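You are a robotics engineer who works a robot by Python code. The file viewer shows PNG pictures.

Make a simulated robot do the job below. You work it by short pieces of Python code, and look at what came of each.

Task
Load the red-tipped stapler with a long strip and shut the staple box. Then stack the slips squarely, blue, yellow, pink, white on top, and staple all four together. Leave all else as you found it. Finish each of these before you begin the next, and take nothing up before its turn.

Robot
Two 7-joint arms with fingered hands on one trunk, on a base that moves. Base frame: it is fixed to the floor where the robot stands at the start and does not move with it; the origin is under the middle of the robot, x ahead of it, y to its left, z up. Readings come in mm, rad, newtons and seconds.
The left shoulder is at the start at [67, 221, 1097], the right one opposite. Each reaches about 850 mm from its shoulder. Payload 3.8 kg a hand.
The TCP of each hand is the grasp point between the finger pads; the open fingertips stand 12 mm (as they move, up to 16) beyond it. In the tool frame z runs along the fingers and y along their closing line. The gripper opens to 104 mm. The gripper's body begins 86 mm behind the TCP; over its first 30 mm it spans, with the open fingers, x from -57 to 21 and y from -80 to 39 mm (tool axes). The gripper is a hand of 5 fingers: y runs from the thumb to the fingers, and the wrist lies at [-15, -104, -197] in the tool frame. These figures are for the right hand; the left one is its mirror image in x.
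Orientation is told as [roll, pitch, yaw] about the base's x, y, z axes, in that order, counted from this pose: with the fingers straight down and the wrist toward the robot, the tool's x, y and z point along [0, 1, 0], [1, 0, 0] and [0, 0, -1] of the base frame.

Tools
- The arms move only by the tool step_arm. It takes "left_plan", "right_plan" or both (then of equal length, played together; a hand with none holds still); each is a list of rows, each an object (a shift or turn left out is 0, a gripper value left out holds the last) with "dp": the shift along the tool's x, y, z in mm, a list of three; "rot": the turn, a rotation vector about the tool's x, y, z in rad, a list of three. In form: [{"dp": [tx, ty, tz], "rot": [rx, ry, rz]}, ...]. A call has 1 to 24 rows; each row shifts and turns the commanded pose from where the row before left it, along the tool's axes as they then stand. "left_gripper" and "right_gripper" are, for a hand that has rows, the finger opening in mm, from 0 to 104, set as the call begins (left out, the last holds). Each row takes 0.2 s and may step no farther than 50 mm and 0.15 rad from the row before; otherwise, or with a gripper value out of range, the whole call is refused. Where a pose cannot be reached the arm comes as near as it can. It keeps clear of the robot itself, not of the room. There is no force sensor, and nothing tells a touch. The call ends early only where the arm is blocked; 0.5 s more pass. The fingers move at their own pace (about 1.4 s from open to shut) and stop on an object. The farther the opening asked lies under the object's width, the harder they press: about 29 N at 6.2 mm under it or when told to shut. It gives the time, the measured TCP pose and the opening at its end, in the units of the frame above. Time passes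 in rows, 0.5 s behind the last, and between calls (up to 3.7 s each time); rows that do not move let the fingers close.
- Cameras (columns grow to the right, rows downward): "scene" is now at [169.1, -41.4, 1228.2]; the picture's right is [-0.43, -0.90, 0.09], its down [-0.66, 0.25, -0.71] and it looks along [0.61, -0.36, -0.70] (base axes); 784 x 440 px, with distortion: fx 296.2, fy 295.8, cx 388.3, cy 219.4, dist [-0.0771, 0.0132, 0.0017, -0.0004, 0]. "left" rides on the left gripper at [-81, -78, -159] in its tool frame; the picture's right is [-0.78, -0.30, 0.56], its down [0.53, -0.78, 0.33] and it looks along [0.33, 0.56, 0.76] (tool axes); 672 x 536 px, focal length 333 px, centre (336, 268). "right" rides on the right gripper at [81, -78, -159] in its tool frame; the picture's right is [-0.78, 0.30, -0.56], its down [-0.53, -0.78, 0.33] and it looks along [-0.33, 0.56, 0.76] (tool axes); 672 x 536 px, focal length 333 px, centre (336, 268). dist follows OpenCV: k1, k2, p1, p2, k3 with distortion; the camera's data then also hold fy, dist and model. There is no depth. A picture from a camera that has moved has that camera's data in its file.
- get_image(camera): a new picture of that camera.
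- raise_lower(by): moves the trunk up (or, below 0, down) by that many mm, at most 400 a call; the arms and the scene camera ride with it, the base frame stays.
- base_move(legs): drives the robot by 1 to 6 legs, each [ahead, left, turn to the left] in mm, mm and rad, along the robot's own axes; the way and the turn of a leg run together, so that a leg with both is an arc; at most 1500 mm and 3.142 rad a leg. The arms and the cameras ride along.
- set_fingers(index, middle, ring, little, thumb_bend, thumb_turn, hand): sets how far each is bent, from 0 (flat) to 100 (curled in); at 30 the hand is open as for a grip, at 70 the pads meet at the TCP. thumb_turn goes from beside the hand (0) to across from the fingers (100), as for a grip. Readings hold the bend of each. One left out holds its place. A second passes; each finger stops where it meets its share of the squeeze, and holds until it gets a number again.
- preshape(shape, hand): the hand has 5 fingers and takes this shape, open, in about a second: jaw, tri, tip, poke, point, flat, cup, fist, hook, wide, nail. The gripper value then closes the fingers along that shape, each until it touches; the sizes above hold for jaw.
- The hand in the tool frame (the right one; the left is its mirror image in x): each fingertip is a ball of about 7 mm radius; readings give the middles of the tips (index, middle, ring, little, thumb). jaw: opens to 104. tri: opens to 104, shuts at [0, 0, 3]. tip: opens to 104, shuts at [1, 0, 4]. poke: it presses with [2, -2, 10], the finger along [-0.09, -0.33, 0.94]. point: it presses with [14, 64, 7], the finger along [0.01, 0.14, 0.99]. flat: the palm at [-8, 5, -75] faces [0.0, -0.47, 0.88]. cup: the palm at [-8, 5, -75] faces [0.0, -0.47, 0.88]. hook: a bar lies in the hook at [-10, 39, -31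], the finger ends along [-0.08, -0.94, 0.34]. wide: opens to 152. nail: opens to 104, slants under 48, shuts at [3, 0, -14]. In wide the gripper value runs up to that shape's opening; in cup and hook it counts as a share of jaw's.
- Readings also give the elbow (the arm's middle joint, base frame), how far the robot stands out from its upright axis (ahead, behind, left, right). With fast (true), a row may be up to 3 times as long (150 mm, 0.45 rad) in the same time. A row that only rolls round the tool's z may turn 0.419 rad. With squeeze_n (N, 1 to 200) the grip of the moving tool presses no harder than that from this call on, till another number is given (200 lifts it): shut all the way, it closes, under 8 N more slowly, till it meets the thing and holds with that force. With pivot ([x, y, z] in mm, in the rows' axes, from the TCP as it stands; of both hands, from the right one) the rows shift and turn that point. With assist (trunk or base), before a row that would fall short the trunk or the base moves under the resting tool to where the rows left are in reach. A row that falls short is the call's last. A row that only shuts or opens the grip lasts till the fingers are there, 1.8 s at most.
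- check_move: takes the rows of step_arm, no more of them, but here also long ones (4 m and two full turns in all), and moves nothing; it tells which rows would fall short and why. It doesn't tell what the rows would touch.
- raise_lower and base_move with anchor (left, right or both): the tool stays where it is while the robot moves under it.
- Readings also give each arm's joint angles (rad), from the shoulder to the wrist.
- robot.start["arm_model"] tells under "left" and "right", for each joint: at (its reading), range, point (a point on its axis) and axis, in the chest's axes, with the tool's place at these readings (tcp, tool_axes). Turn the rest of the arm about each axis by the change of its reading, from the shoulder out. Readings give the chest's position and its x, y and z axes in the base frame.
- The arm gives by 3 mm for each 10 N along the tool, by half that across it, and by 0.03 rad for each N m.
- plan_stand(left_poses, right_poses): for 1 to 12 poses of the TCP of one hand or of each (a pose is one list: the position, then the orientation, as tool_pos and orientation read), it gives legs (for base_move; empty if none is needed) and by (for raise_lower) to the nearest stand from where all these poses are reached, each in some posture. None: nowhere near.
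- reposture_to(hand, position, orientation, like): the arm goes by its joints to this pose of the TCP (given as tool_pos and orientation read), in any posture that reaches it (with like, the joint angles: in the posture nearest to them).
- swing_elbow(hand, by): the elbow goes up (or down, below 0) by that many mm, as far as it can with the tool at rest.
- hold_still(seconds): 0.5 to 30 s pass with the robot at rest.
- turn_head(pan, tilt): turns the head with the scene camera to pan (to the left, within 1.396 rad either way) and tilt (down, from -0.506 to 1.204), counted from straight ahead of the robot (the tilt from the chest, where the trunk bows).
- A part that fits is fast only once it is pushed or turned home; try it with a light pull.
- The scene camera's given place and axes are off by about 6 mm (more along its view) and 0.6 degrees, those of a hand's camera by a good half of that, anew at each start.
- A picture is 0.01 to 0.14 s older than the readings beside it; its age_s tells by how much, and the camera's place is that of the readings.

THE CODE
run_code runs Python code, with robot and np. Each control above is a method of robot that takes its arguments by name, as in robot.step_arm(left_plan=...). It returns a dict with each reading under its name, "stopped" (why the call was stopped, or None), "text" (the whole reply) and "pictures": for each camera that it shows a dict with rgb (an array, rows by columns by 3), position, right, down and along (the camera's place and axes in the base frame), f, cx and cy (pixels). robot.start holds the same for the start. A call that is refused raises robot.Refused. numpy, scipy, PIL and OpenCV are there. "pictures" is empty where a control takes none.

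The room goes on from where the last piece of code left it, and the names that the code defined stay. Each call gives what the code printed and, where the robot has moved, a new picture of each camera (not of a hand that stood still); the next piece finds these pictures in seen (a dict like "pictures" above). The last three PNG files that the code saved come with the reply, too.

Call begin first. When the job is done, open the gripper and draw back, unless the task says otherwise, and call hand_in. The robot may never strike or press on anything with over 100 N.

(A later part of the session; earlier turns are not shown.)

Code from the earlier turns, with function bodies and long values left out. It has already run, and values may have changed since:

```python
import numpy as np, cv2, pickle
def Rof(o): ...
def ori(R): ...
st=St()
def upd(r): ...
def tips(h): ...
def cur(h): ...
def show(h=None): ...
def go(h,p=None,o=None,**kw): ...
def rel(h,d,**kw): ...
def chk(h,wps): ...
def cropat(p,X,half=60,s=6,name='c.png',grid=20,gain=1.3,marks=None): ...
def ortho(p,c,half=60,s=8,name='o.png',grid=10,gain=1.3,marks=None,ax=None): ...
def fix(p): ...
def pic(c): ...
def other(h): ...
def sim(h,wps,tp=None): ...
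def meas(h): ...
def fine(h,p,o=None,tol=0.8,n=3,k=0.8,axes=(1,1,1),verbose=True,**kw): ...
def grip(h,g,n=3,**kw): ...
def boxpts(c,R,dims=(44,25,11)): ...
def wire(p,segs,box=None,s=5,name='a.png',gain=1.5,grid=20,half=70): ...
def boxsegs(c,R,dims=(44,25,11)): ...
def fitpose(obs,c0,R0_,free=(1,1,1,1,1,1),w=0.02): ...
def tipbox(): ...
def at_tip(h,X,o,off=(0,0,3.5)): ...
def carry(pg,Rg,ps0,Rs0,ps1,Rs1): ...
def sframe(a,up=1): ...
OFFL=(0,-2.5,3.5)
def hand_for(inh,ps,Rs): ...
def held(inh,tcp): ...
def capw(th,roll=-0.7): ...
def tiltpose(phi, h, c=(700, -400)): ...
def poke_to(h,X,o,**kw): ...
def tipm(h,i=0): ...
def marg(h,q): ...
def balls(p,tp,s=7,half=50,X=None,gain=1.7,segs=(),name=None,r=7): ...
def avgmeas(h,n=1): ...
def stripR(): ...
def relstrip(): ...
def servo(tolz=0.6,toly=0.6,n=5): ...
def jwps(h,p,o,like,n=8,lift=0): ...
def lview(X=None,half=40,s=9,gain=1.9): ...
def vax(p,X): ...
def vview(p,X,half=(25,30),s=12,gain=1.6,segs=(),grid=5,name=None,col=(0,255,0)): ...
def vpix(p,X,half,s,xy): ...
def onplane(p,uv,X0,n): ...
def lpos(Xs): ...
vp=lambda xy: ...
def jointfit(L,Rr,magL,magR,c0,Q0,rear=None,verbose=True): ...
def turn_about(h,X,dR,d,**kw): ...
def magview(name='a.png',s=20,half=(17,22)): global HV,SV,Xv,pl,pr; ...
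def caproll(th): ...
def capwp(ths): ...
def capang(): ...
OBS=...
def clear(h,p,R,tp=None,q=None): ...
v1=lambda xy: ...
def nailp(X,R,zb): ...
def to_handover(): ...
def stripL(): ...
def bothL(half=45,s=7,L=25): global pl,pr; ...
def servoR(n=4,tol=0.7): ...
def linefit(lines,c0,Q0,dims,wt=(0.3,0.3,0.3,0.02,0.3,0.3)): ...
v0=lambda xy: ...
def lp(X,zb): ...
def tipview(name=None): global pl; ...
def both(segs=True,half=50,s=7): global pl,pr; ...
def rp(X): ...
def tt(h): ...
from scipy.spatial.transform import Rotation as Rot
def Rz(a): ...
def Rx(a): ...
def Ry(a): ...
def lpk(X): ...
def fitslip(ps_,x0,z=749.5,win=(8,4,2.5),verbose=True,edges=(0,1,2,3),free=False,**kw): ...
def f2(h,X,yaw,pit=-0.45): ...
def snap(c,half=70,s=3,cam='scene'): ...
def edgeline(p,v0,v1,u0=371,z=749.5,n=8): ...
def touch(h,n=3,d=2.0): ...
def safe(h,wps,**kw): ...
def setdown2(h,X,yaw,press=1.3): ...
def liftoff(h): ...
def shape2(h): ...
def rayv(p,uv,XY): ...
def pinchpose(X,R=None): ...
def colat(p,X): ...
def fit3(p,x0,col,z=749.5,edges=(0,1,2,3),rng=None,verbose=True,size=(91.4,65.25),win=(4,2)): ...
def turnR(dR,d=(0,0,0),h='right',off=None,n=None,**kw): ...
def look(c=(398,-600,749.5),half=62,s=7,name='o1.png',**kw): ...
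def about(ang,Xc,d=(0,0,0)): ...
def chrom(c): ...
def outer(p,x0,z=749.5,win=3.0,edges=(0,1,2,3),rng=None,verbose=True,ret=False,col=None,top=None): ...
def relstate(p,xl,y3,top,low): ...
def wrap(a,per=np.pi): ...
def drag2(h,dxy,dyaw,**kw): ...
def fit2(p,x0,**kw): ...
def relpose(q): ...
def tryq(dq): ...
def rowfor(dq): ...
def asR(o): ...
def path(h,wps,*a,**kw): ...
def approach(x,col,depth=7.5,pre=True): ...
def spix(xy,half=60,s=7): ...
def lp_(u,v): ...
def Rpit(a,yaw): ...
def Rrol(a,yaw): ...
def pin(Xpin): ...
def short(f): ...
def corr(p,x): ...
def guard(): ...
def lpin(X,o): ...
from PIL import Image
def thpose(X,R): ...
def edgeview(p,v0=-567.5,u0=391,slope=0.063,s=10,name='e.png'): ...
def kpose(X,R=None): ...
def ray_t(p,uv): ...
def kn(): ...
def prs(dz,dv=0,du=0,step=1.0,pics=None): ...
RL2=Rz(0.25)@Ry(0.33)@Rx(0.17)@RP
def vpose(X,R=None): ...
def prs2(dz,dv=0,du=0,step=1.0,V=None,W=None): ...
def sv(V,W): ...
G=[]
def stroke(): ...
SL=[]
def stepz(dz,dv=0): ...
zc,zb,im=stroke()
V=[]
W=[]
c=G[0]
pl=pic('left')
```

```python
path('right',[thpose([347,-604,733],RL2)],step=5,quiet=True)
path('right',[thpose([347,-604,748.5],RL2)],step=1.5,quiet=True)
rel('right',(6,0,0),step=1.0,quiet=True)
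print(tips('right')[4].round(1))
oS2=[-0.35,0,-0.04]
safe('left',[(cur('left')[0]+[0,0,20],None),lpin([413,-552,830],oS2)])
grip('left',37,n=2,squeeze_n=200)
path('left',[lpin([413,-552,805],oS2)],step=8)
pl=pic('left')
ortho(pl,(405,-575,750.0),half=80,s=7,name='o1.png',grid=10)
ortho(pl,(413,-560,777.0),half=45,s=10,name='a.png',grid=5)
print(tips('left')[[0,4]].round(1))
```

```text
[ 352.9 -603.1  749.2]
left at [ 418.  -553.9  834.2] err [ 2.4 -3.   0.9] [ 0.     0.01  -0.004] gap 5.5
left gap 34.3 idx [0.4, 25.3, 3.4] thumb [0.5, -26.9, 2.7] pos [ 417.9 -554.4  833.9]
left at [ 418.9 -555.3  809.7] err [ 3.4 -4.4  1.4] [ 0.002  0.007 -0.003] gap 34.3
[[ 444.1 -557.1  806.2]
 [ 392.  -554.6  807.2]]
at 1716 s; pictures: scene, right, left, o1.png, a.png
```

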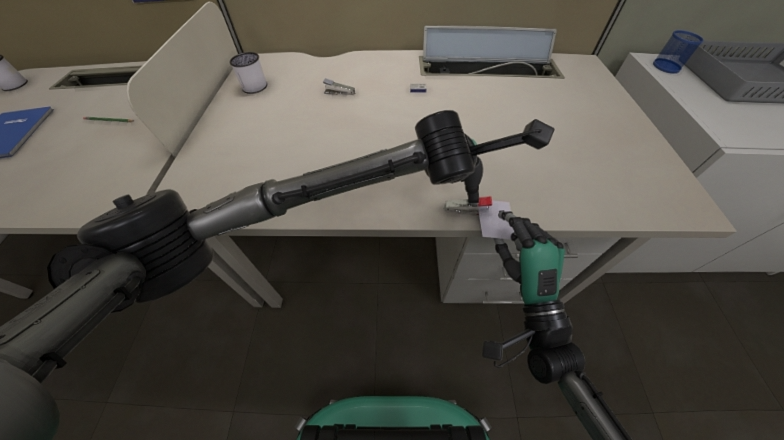

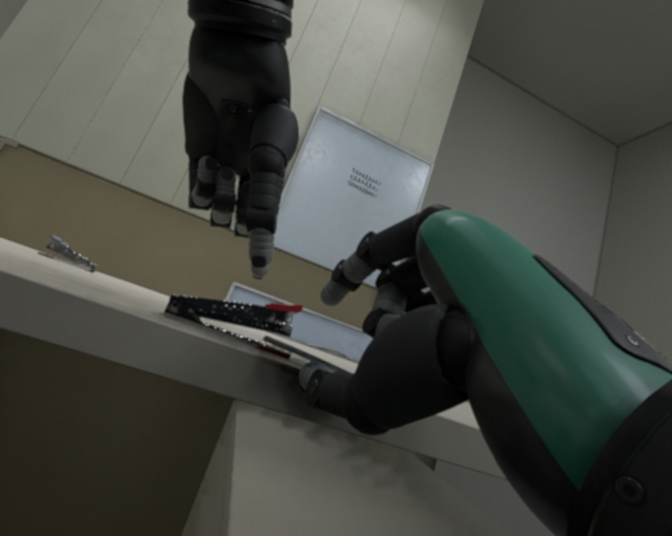

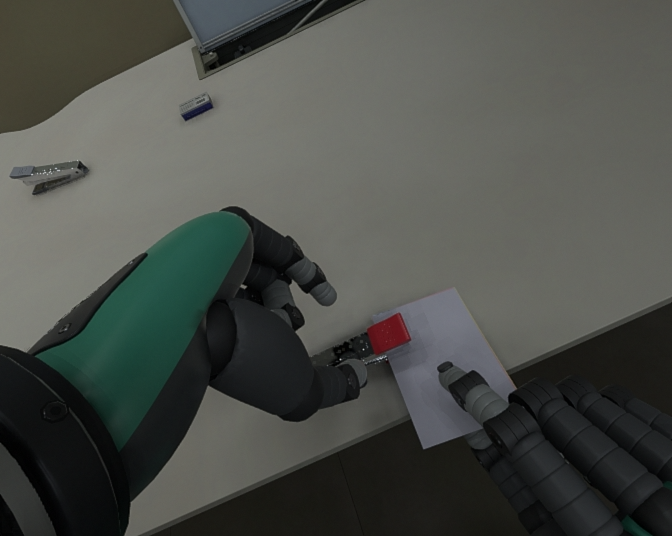

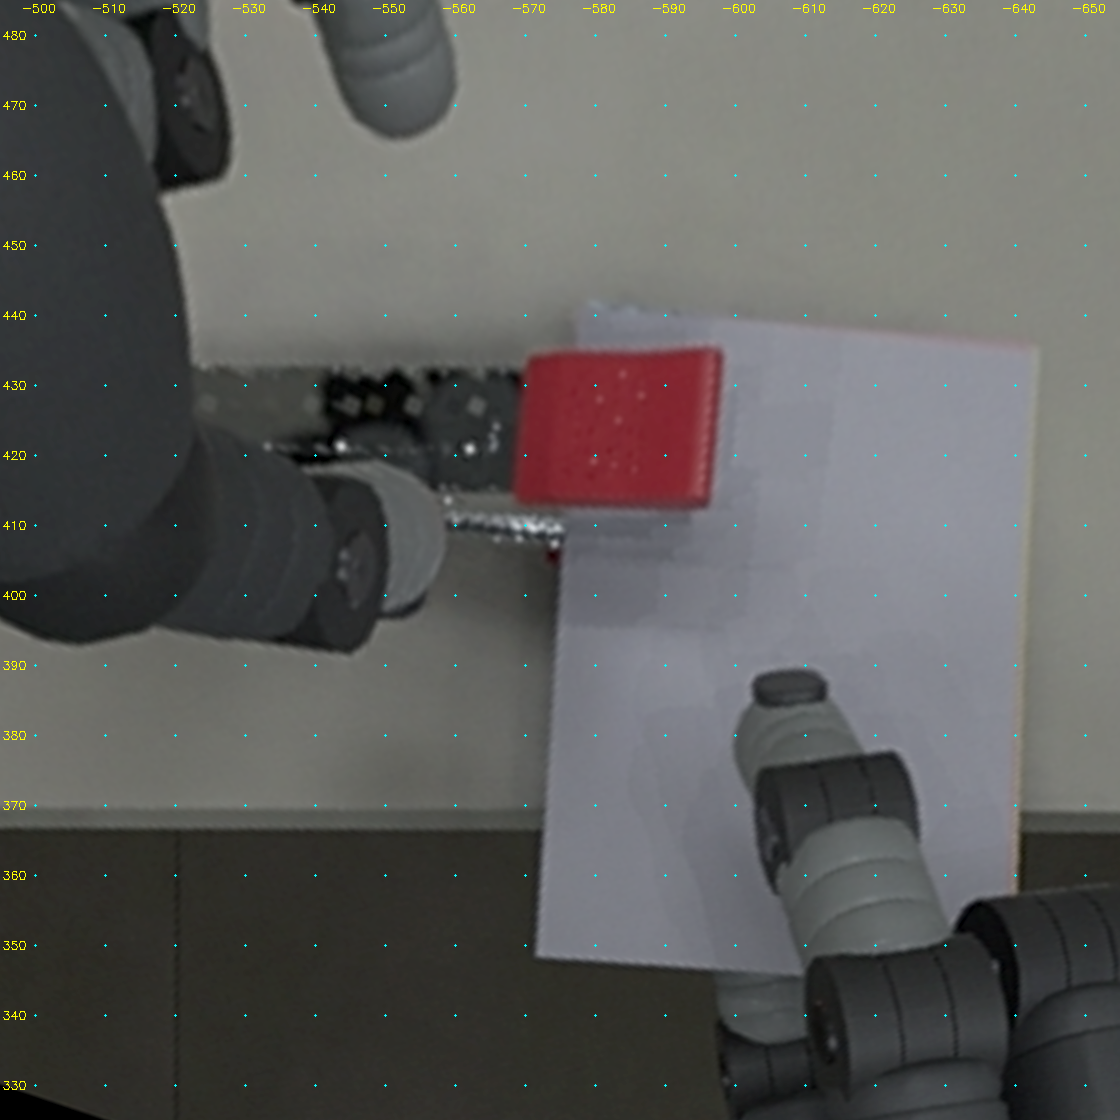

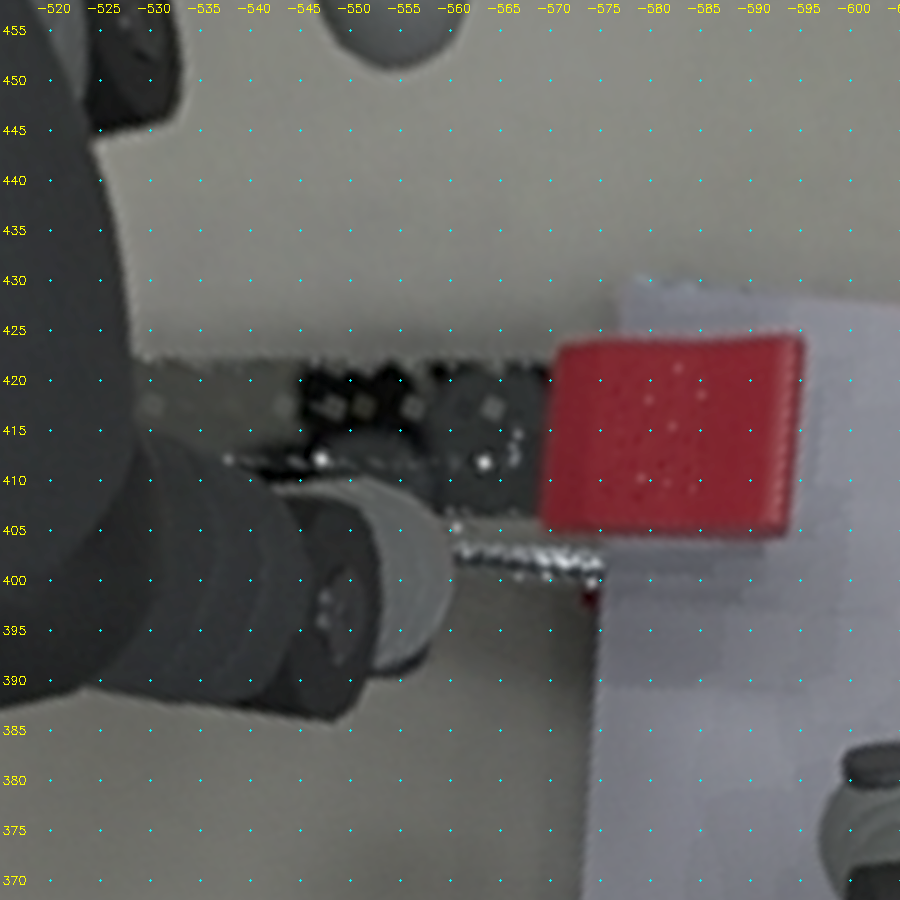

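```python
oS2=[-0.35,0,-0.08]
p,o=lpin([415,-548.5,785],oS2); go('left',p,o,step=6,quiet=True); fine('left',p,o,n=2)
p,o=lpin([415,-548.5,770.5],oS2); fine('left',p,o,n=3,tol=0.7,step=4)
print(tips('left')[[0,4]].round(1))
grip('left',24,n=2,squeeze_n=6)
grip('left',0,n=4,squeeze_n=6)
pl=pic('left')
ortho(pl,(405,-575,750.0),half=80,s=6,name='o0.png',grid=10)
rel('left',(1.2,16,0),step=1.5)
rel('left',(1.2,16,0),step=1.5)
pl=pic('left')
ortho(pl,(405,-575,750.0),half=80,s=7,name='o1.png',grid=10)
```

```text
left at [ 421.2 -553.   788.8] err [ 3.7 -5.5  0.5] [ 0.006  0.008 -0.004] gap 34.3
left at [ 421.5 -552.9  789.3] err [ 3.9 -5.4  1. ] [ 0.006  0.008 -0.004] gap 34.3
left at [ 417.4 -547.3  788.1] err [ 2.8 -3.9  0.5] [ 0.006  0.008 -0.002] gap 34.3
left fine [ 417.5 -547.5  788.3] err [-0.1 -0.   0. ] [ 0.005  0.008 -0.002] it 1 cmd [ 414.6 -543.4  787.6]
left at [ 420.7 -552.   773.8] err [ 3.1 -4.5  0. ] [ 0.006  0.008 -0.004] gap 34.3
left at [ 418.2 -548.4  773.5] err [ 2.8 -4.  -0.3] [ 0.006  0.008 -0.004] gap 34.3
left at [ 416.6 -548.7  773.5] err [ 1.9 -5.1 -0.5] [ 0.006  0.008 -0.004] gap 34.3
left at [ 417.4 -546.7  775.2] err [ 2.1 -4.2  0.9] [ 0.006  0.008 -0.002] gap 34.3
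left fine [ 417.8 -546.5  775.1] err [0.2 1.  1.3] [ 0.004  0.009 -0.002] it 3 cmd [ 415.3 -542.5  774.3]
[[ 442.5 -549.5  771.7]
 [ 390.5 -544.9  772.7]]
left gap 24.2 idx [0.9, 18.6, 4.4] thumb [0.4, -19.8, 2.8] pos [ 417.2 -546.7  775.2]
left gap 11.9 idx [-0.7, 13.1, 3.7] thumb [-0.3, -13.6, 3.5] pos [ 417.2 -546.6  775.2]
left at [ 419.  -530.5  773.5] err [ 2.5 -4.  -0.8] [ 0.006  0.008 -0.004] gap 11.9
left at [ 421.6 -514.2  774.9] err [ 3.9 -3.7  0.6] [ 0.006  0.008 -0.002] gap 11.8
at 1730 s; pictures: scene, left, o0.png, o1.png
```

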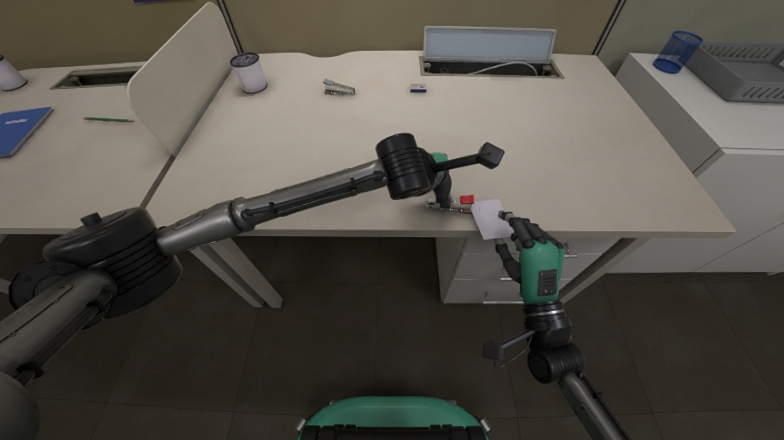

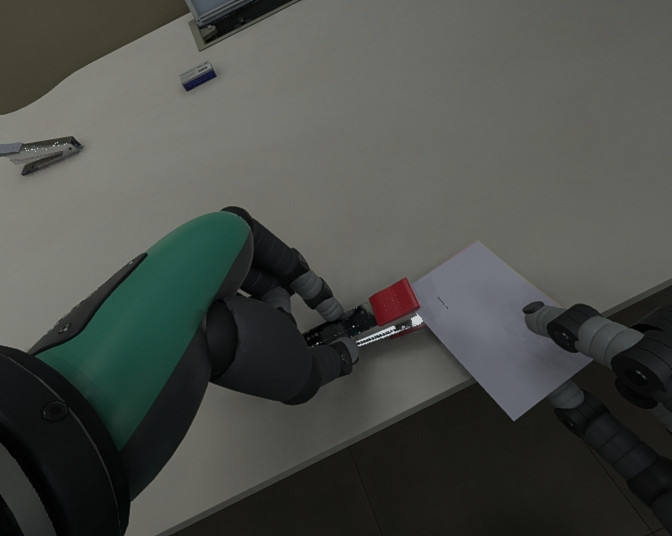

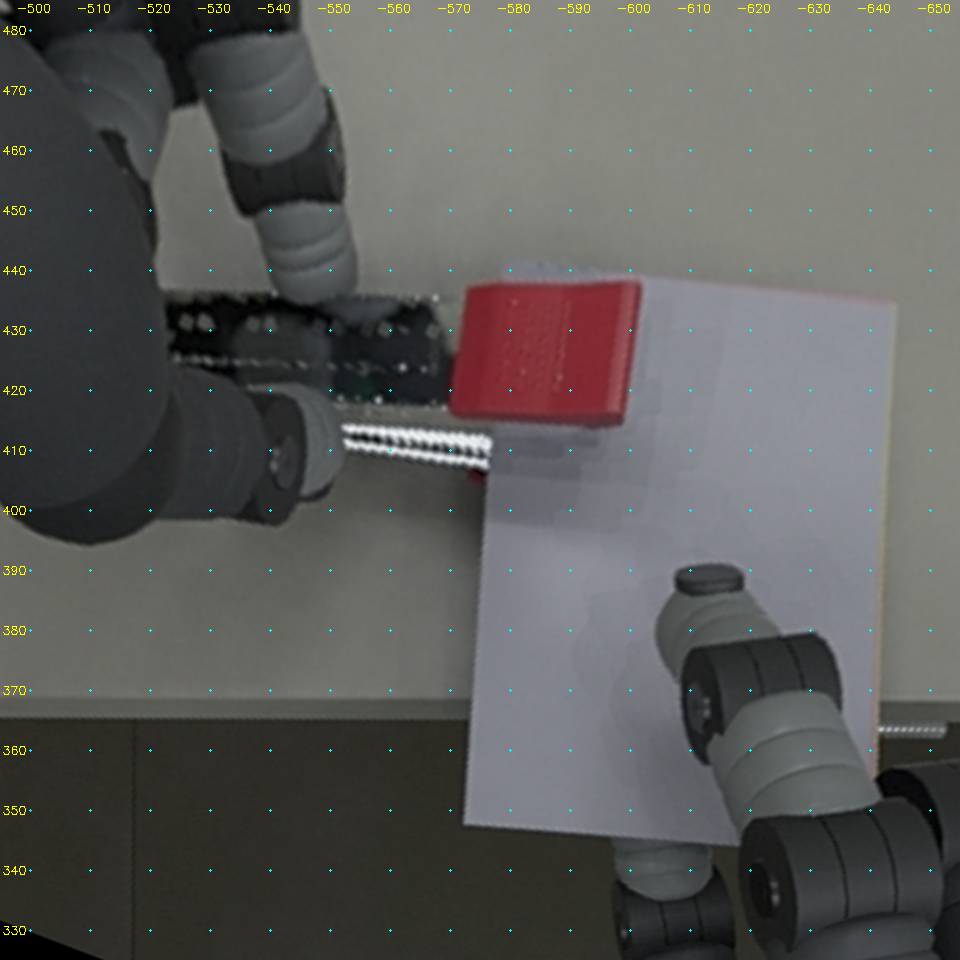

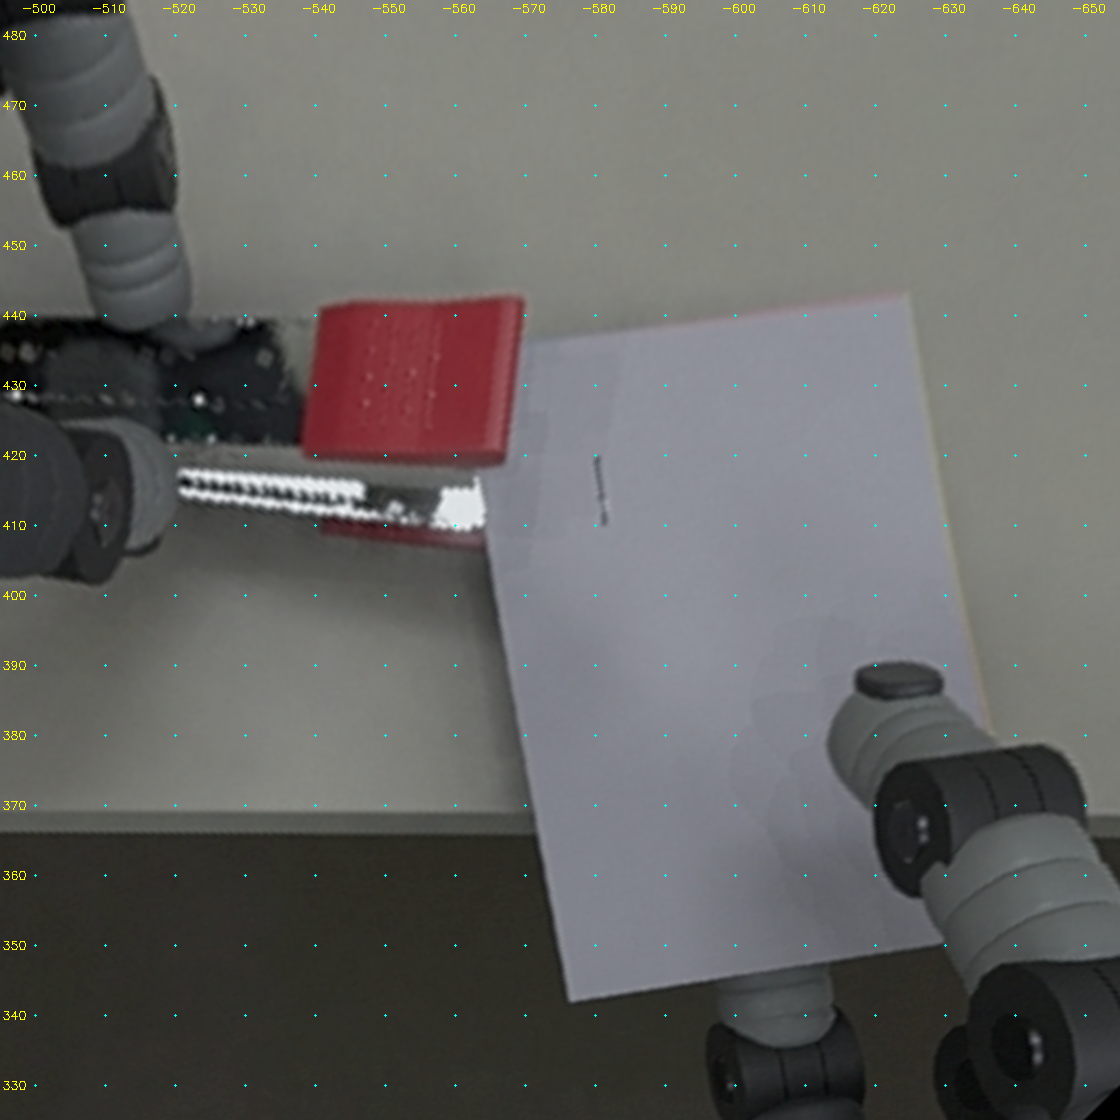

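```python
rel('left',(0,10,-0.5),step=1.5)
pl=pic('left')
ortho(pl,(405,-575,750.0),half=80,s=6,name='o0.png',grid=10)
rel('left',(0,20,0),step=3)
pl=pic('left')
ortho(pl,(405,-575,750.0),half=80,s=7,name='o1.png',grid=10)
```

```text
left at [ 420.1 -504.3  773.2] err [ 2.5 -3.8 -0.6] [ 0.001  0.007 -0.002] gap 11.8
left at [ 421.  -482.6  774.1] err [ 3.3 -2.1  0.3] [0.001 0.007 0.   ] gap 12.4
at 1734 s; pictures: scene, left, o0.png, o1.png
```

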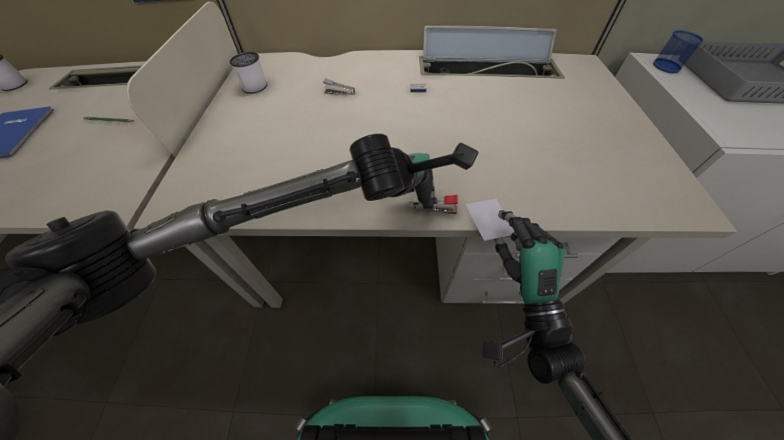

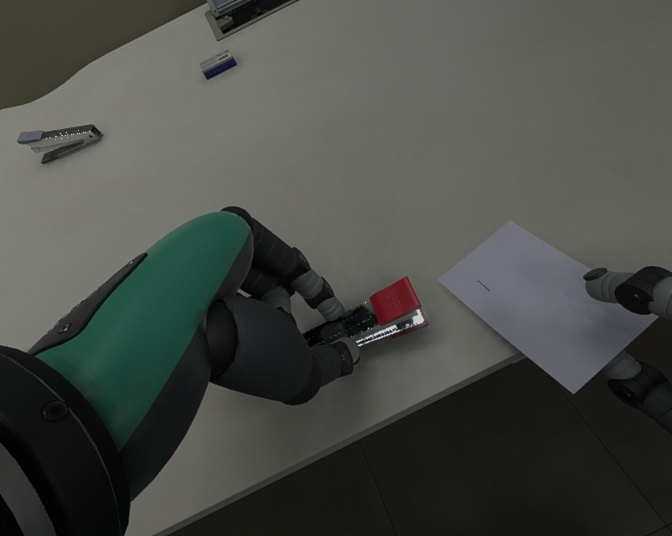

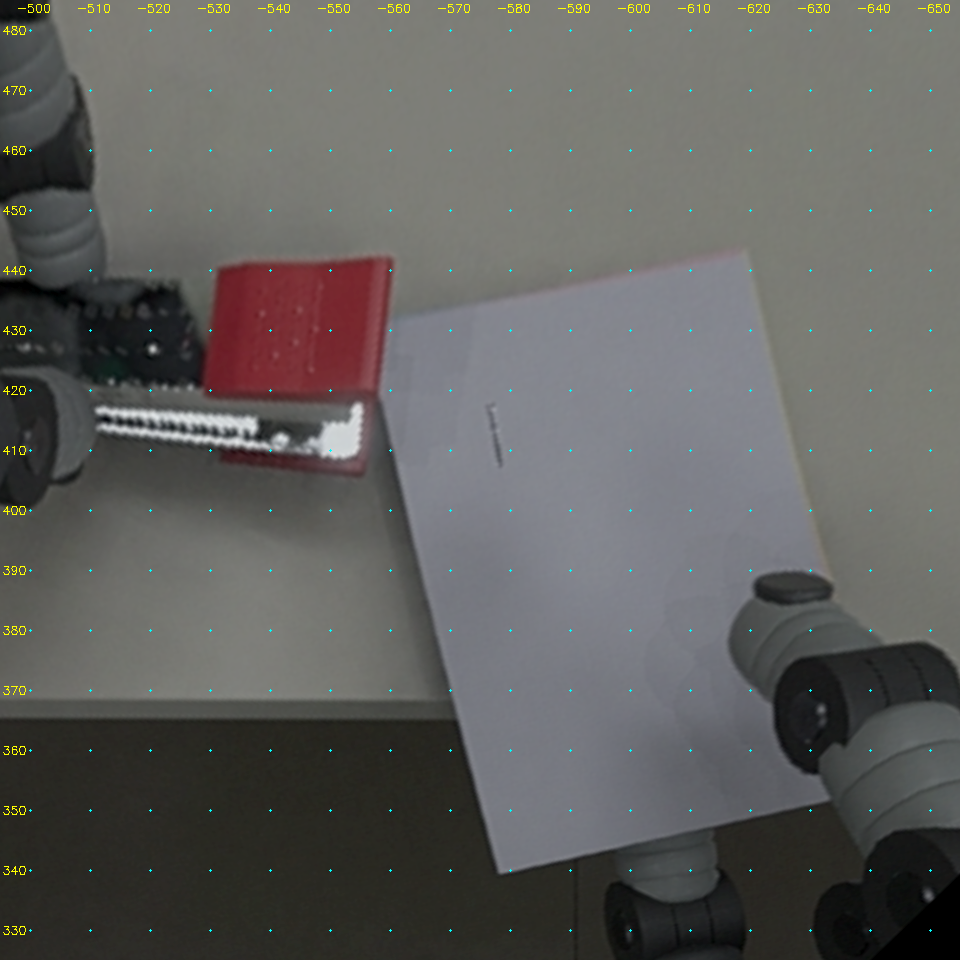

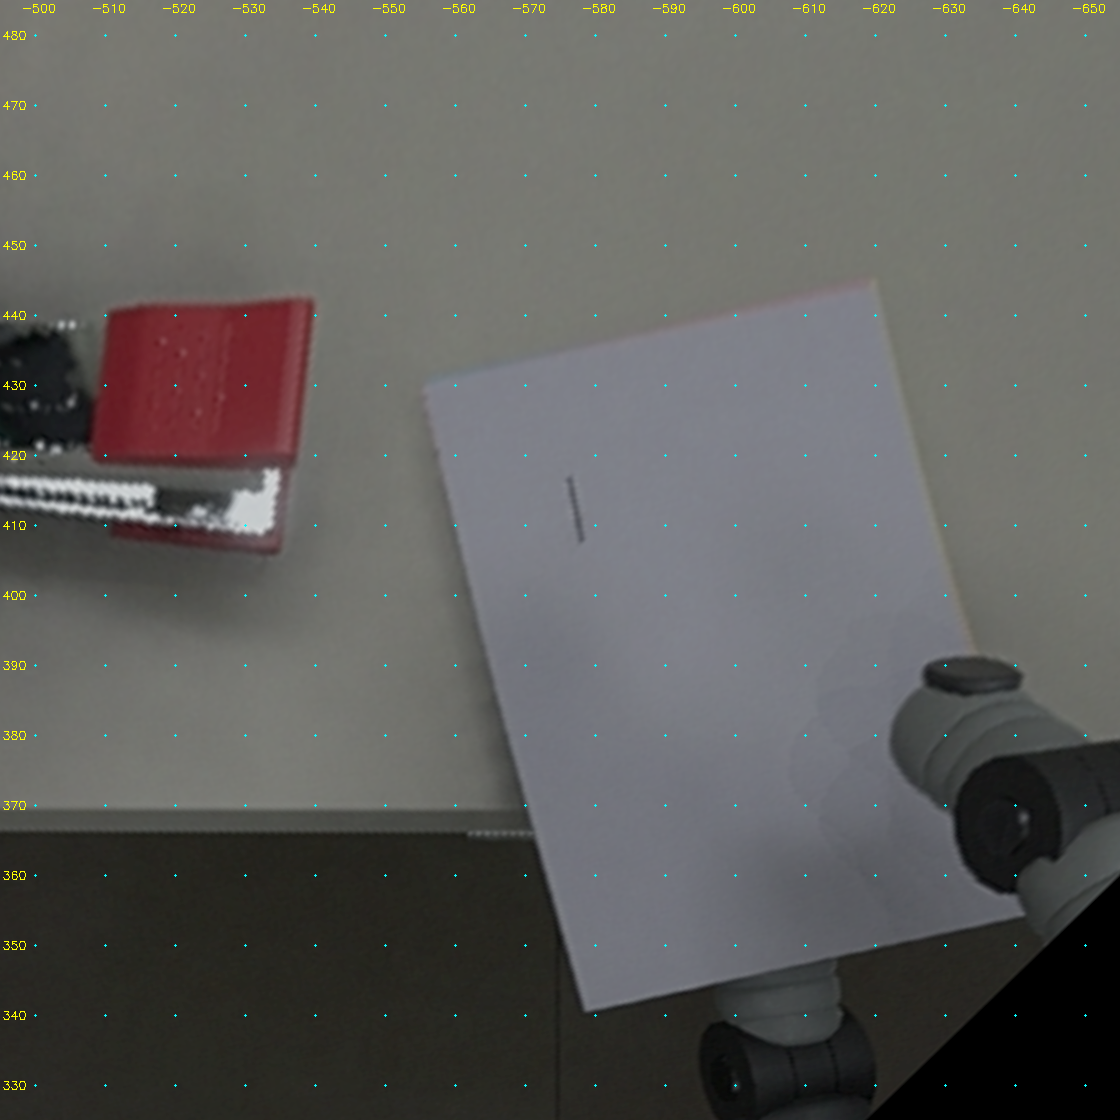

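```python
rel('right',(2,0,0),step=1.0,quiet=True)
rel('right',(0,0,-9),step=0.9,quiet=True)
rel('right',(-2,0,-8),step=2,quiet=True)
rel('right',(-45,0,0),step=8)
OBS['blue']=((340,-645,745),(447,-553,753))
Xh=np.array([572,-457,771.])
pc,Rc=cur('left'); Xc=pc+Rc@OFFL
def seq(h,X0,R0_,yaws,tipang,off):
    w=[]
    for t in np.linspace(0.2,1,5):
        R_=Rz(yaws*t)@R0_; X=X0+(Xh-X0)*t
        w.append((X-R_@off,ori(R_)))
    ax=np.array([np.cos(-0.103),np.sin(-0.103),0]); piv=Xh+np.array([0.98,9.45,-21.5])
    w2=[]
    for t in (0.33,0.66,1):
        dR=Rot.from_rotvec(-ax*tipang*t).as_matrix(); R2=dR@R_; X=piv+dR@(Xh-piv)
        w2.append((X-R2@off,ori(R2)))
    return w,w2
for y in (1.0,1.3,1.58):
    w,w2=seq('left',Xc,Rc,y,0.9,OFFL)
    print(y,sim('left',w),sim('left',w+w2)); print(chk('left',w+w2)[:300])
pl=pic('left')
ortho(pl,(405,-575,750.0),half=80,s=6,name='o1.png',grid=10)
```

```text
right at [ 315.2 -607.   756.5] err [ 1.6 -0.6  2.1] [ 0.003 -0.003 -0.007] gap 33.8
1.0 (0.0, 11.4, 130.2, array([ 1.29, -0.07, -1.21,  0.95,  0.24, -1.48,  1.99])) (0.0, -3.8, 130.2, array([ 0.98,  0.27, -0.8 ,  1.24,  0.75, -0.98,  1.9 ]))
every row is in reach
left fingertips at the last pose, as now bent (base frame): [[686.0, -248.0, 758.0], [646.0, -209.0, 791.0], [628.0, -206.0, 786.0], [616.0, -204.0, 782.0], [675.0, -263.0, 776.0]]
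1.3 (0.1, 11.4, 128.1, array([ 1.35, -0.29, -1.16,  0.61,  0.19, -1.56,  2.19])) (0.1, -0.0, 128.1, array([ 1.03,  0.15, -0.72,  1.16,  0.66, -1.24,  2.11]))
every row is in reach
left fingertips at the last pose, as now bent (base frame): [[682.0, -247.0, 756.0], [644.0, -215.0, 797.0], [625.0, -215.0, 796.0], [612.0, -216.0, 795.0], [679.0, -263.0, 777.0]]
1.58 (16.9, 11.4, 127.1, array([ 1.51, -0.37, -1.57,  0.41,  0.69, -1.56,  2.47])) (16.9, -0.7, 127.1, array([ 1.35,  0.21, -1.21,  1.  ,  1.11, -1.23,  2.44]))
left hand would fall short: row 5, 6 (row 5: joint 2 at its end (1 is at the shoulder); short by 14.0 mm and 0.14 rad; another posture of the arm reaches the last pose; with assist the robot looks for a place from which the rows are in reach)
left fingertips at the last pose, as now bent (base frame
at 1740 s; pictures: scene, right, o1.png
```

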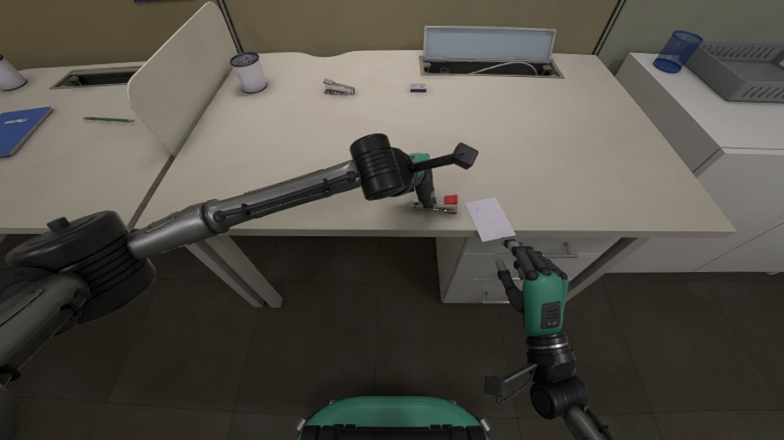

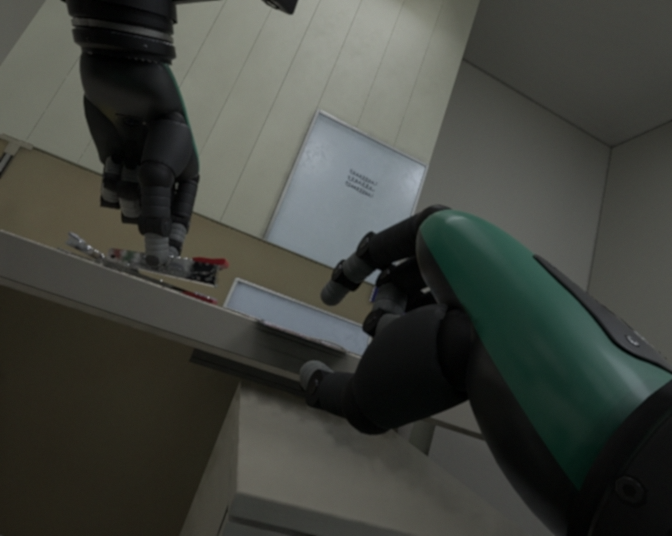

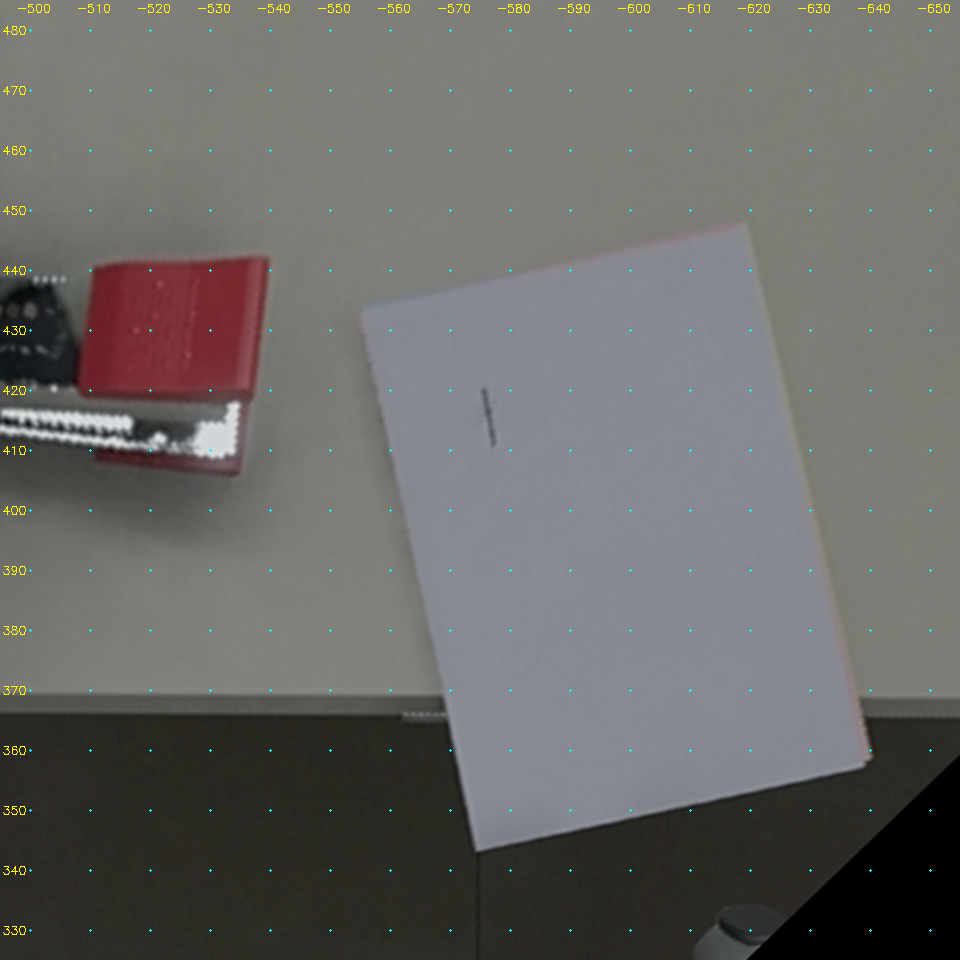

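```python
pc,Rc=cur('left'); Xc=pc+Rc@OFFL
Xh=np.array([570,-462,Xc[2]+0.5])
w=[]
for t in np.linspace(0.1,1,10):
    R_=Rz(1.2*max(0,(t-0.2)/0.8))@Rc; X=Xc+(Xh-Xc)*t
    w.append((X-R_@OFFL,ori(R_)))
print(sim('left',w)); print(chk('left',w)[:40])
path('left',w[:5],step=7)
print(tips('left')[[0,4]].round(1))
path('left',w[5:],step=7)
print(tips('left')[[0,4]].round(1)); show('left')
pl=pic('left')
ortho(pl,(580,-462,750.0),half=70,s=7,name='o1.png',grid=10)
```

```text
(0.1, 11.5, 134.2, array([ 1.33, -0.21, -1.19,  0.74,  0.21, -1.55,  2.13]))
every row is in reach
left fingertips at
left at [ 498.5 -473.   773.1] err [ 4.  -3.3 -1. ] [-0.003  0.014 -0.004] gap 12.7
[[ 510.1 -471.4  770.3]
 [ 486.2 -479.4  770.8]]
left at [ 571.7 -461.9  772.7] err [ 1.7 -2.6 -1.6] [-0.001  0.015 -0.007] gap 11.5
[[ 579.1 -452.7  769.9]
 [ 567.1 -474.9  770.3]]
left [ 571.7 -461.9  772.7] [-0.337  0.008  1.113] gap 11.5 tip q [ 1.39 -0.22 -1.32  0.69  0.37 -1.52  2.16] elb [ 228. -286.  998.]
at 1747 s; pictures: scene, left, o1.png
```

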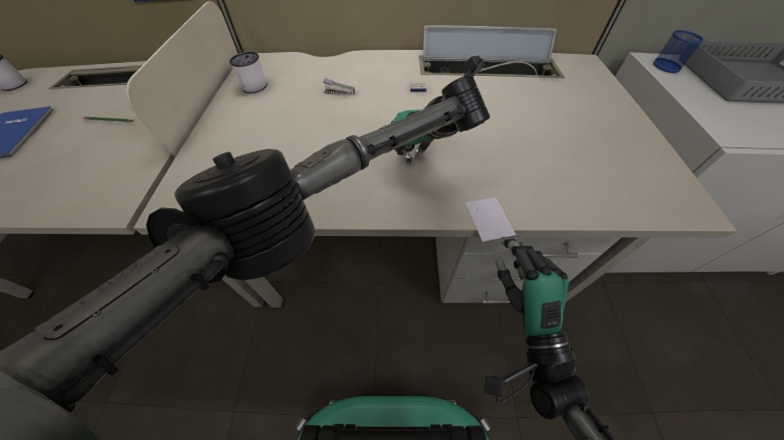

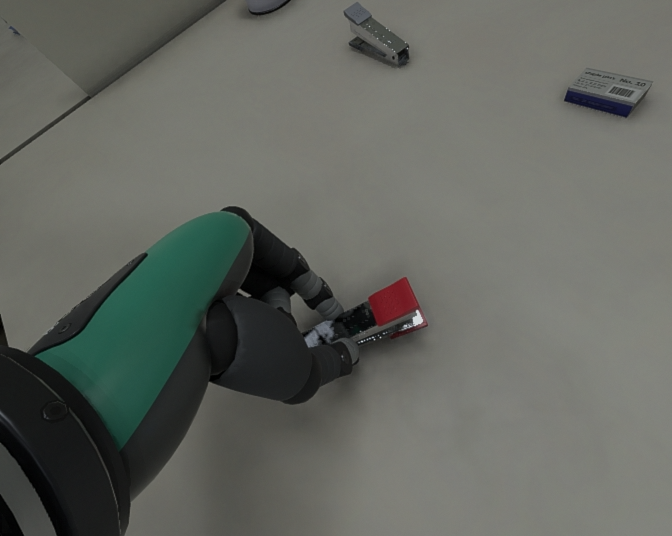

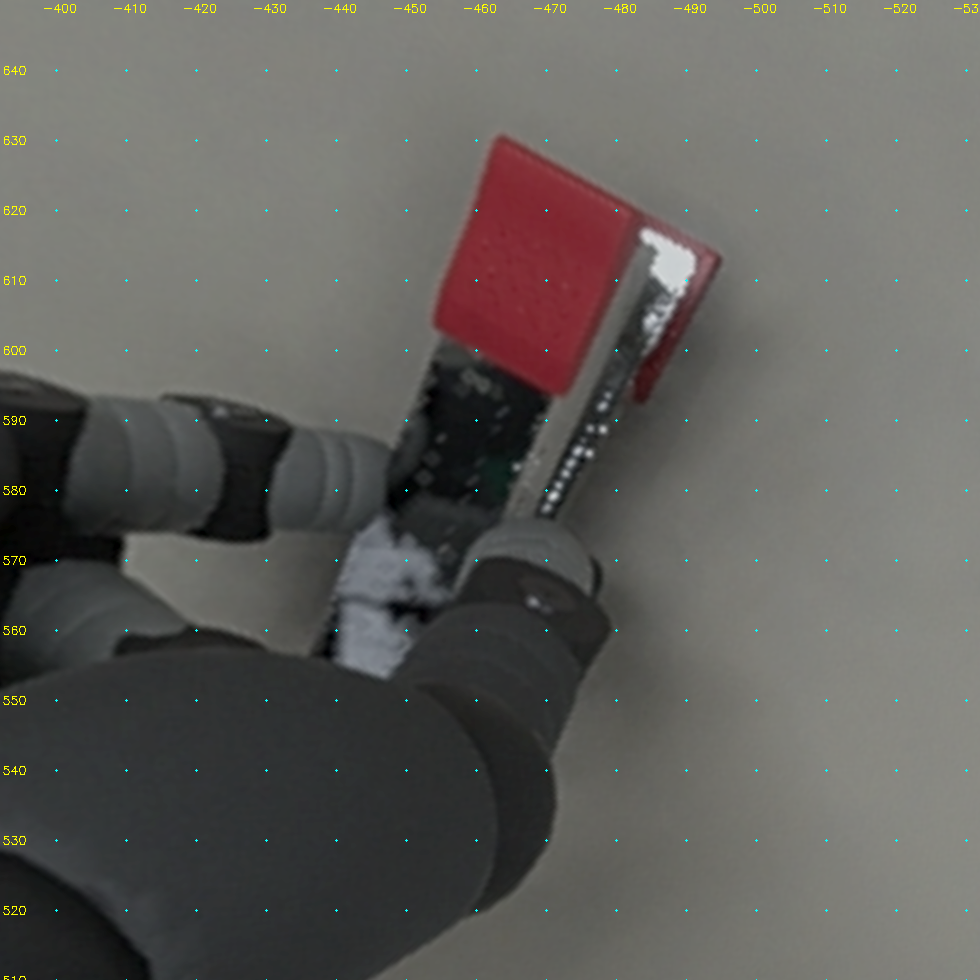

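```python
pc,Rc=cur('left'); Pm,Rm=meas('left'); err=Pm-pc
Xm=tips('left')[[0,4]].mean(0); phi=-0.48
ax=np.array([np.cos(phi),np.sin(phi),0]); lf=np.array([-np.sin(phi),np.cos(phi),0])
piv=np.array([Xm[0],Xm[1],749.5])+9*lf; print(Xm,piv,err)
def tipw(th,yaw,sh):
    dR=Rz(yaw)@Rot.from_rotvec(-ax*th).as_matrix()
    return (piv+np.array(sh,float)+dR@(Pm-piv)-err, ori(dR@Rc))
W_=[tipw(0.9*t,0.38*max(0,(t-0.25)/0.75),np.array([-4,8,1.5])*t) for t in np.linspace(0.125,1,8)]
print(sim('left',W_[:6]),sim('left',W_)); print(chk('left',W_)[:400])
p,o=W_[-1]; print((p+err+(Rof(o)@tt('left').T).T).round(1))
```

```text
[ 573.113 -463.81   770.116] [ 577.269 -455.827  749.5  ] [ 2.348 -2.601 -1.789]
(0.0, 6.9, 181.3, array([ 1.27,  0.03, -0.94,  0.92,  0.69, -1.45,  2.25])) (0.0, 3.4, 181.3, array([ 1.17,  0.11, -0.83,  1.02,  0.78, -1.38,  2.34]))
every row is in reach
left fingertips at the last pose, as now bent (base frame): [[675.0, -248.0, 759.0], [641.0, -220.0, 806.0], [622.0, -224.0, 809.0], [610.0, -226.0, 811.0], [678.0, -263.0, 780.0]]
[[ 575.9 -429.5  760.6]
 [ 549.4 -393.1  805.1]
 [ 530.8 -391.3  808.9]
 [ 518.3 -391.   809.4]
 [ 574.  -445.   780.4]]
at 1747 s; pictures: scene
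```

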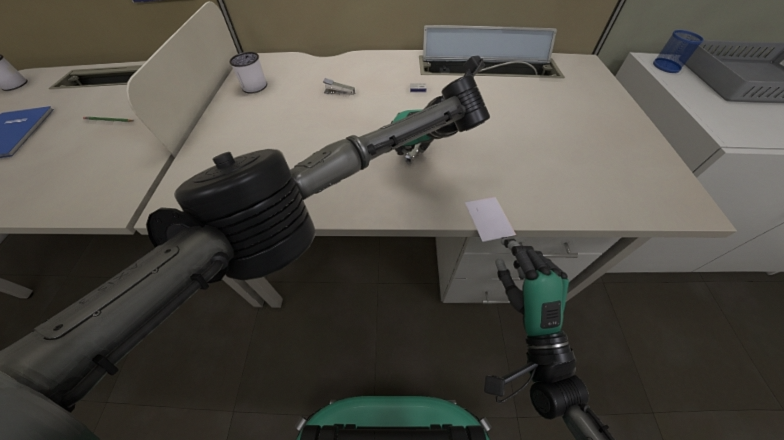

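```python
path('left',W_[:4],step=4)
print(tips('left')[[0,4]].round(1))
path('left',W_[4:7],step=4)
print(tips('left')[[0,4]].round(1))
zi=tips('left')[0,2]
p,o=W_[7]; dzc=max(0,762.4-zi)
path('left',[(p+[0,0,dzc],o)],step=3)
print(tips('left')[[0,4]].round(1), st.r['left_bend'])
pl=pic('left'); ps_=pic('scene')
cropat(pl,[595,-440,762],half=90,s=5,name='c.png',grid=0,gain=1.6)
cropat(ps_,[580,-440,762],half=45,s=10,name='d.png',grid=0,gain=1.3)
```

```text
left at [ 576.4 -450.   774.6] err [ 3.9 -4.3 -1.5] [ 0.002  0.013 -0.003] gap 11.4
[[ 581.7 -442.1  767.1]
 [ 573.7 -463.3  778.3]]
left at [ 576.2 -438.7  772.1] err [ 4.6 -3.5 -2.1] [ 0.001  0.015 -0.002] gap 11.3
[[ 579.  -432.8  759.7]
 [ 576.5 -450.3  780. ]]
left at [ 574.  -436.6  773.3] err [ 3.4 -4.8 -2.4] [-0.     0.008 -0.004] gap 11.2
[[ 576.3 -432.   760.3]
 [ 574.6 -446.9  781.7]] [65.0, 100.0, 100.0, 100.0, 66.0, 100.0]
at 1750 s; pictures: scene, left, c.png, d.png
```

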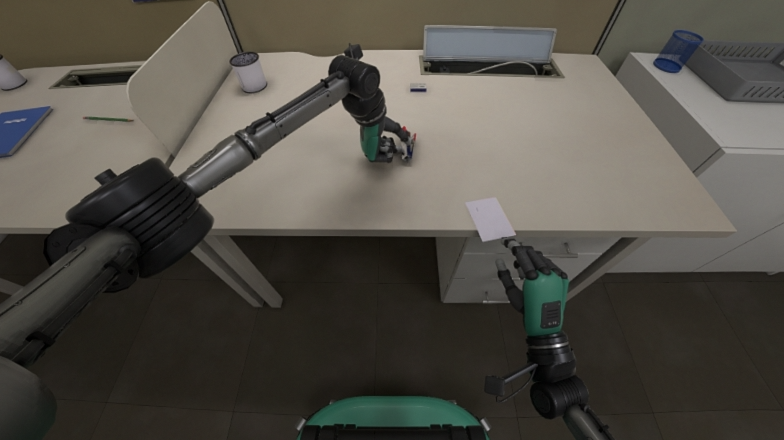

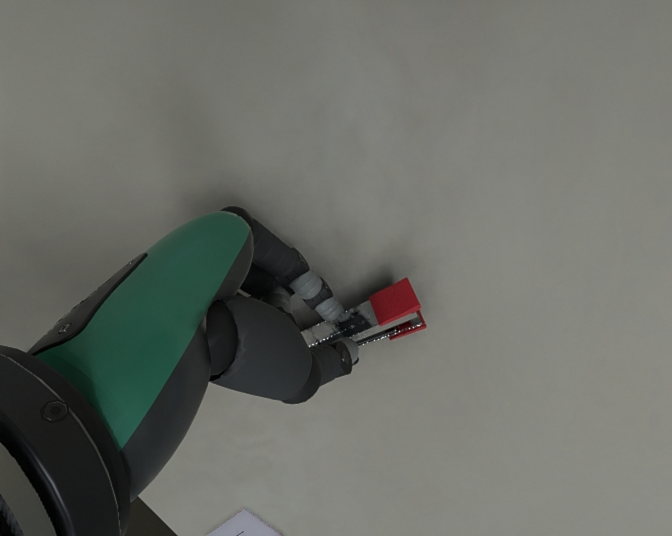

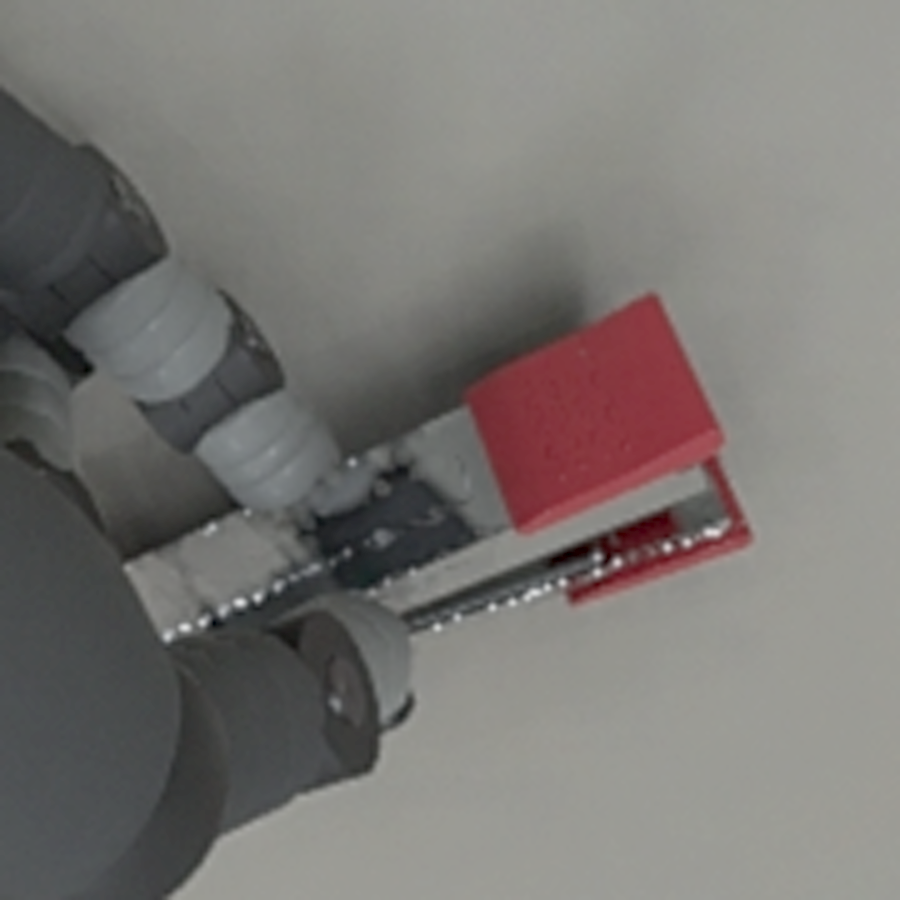

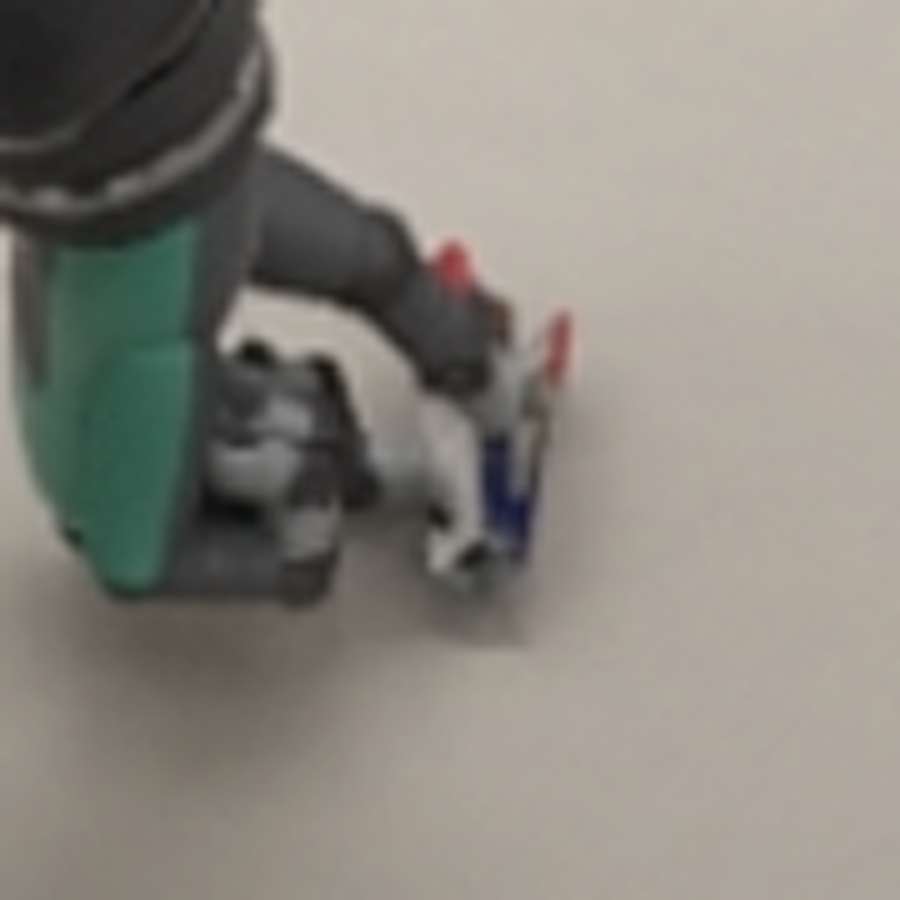

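```python
upd(robot.set_fingers(index=65,thumb_bend=54,hand='left'))
upd(robot.hold_still(seconds=1.5))
print(tips('left')[[0,4]].round(1), st.r['left_bend'])
a=pic('left')['rgb'][200:420,240:480]
rel('left',(1,8,0),step=1.0)
print(tips('left')[[0,4]].round(1))
b=pic('left')['rgb'][200:420,240:480]
rel('left',(1,10,0.5),step=1.0)
print(tips('left')[[0,4]].round(1))
c_=pic('left')['rgb'][200:420,240:480]
Image.fromarray(np.clip(np.hstack([a,b,c_])*1.5,0,255).astype(np.uint8)).resize((1440,440),Image.BICUBIC).save('c.png')
```

```text
[[ 580.8 -429.8  761.5]
 [ 573.2 -456.7  794. ]] [65.0, 100.0, 100.0, 100.0, 55.0, 100.0]
left at [ 576.4 -428.   773.3] err [ 4.7 -4.2 -2.4] [-0.     0.008 -0.006] gap 28.4
[[ 583.3 -421.1  761.6]
 [ 575.7 -448.   794.1]]
left at [ 576.6 -417.2  773.8] err [ 3.9 -3.4 -2.4] [ 0.002  0.007 -0.004] gap 28.4
[[ 583.5 -410.2  762.1]
 [ 575.9 -437.2  794.5]]
at 1758 s; pictures: scene, left, c.png
```

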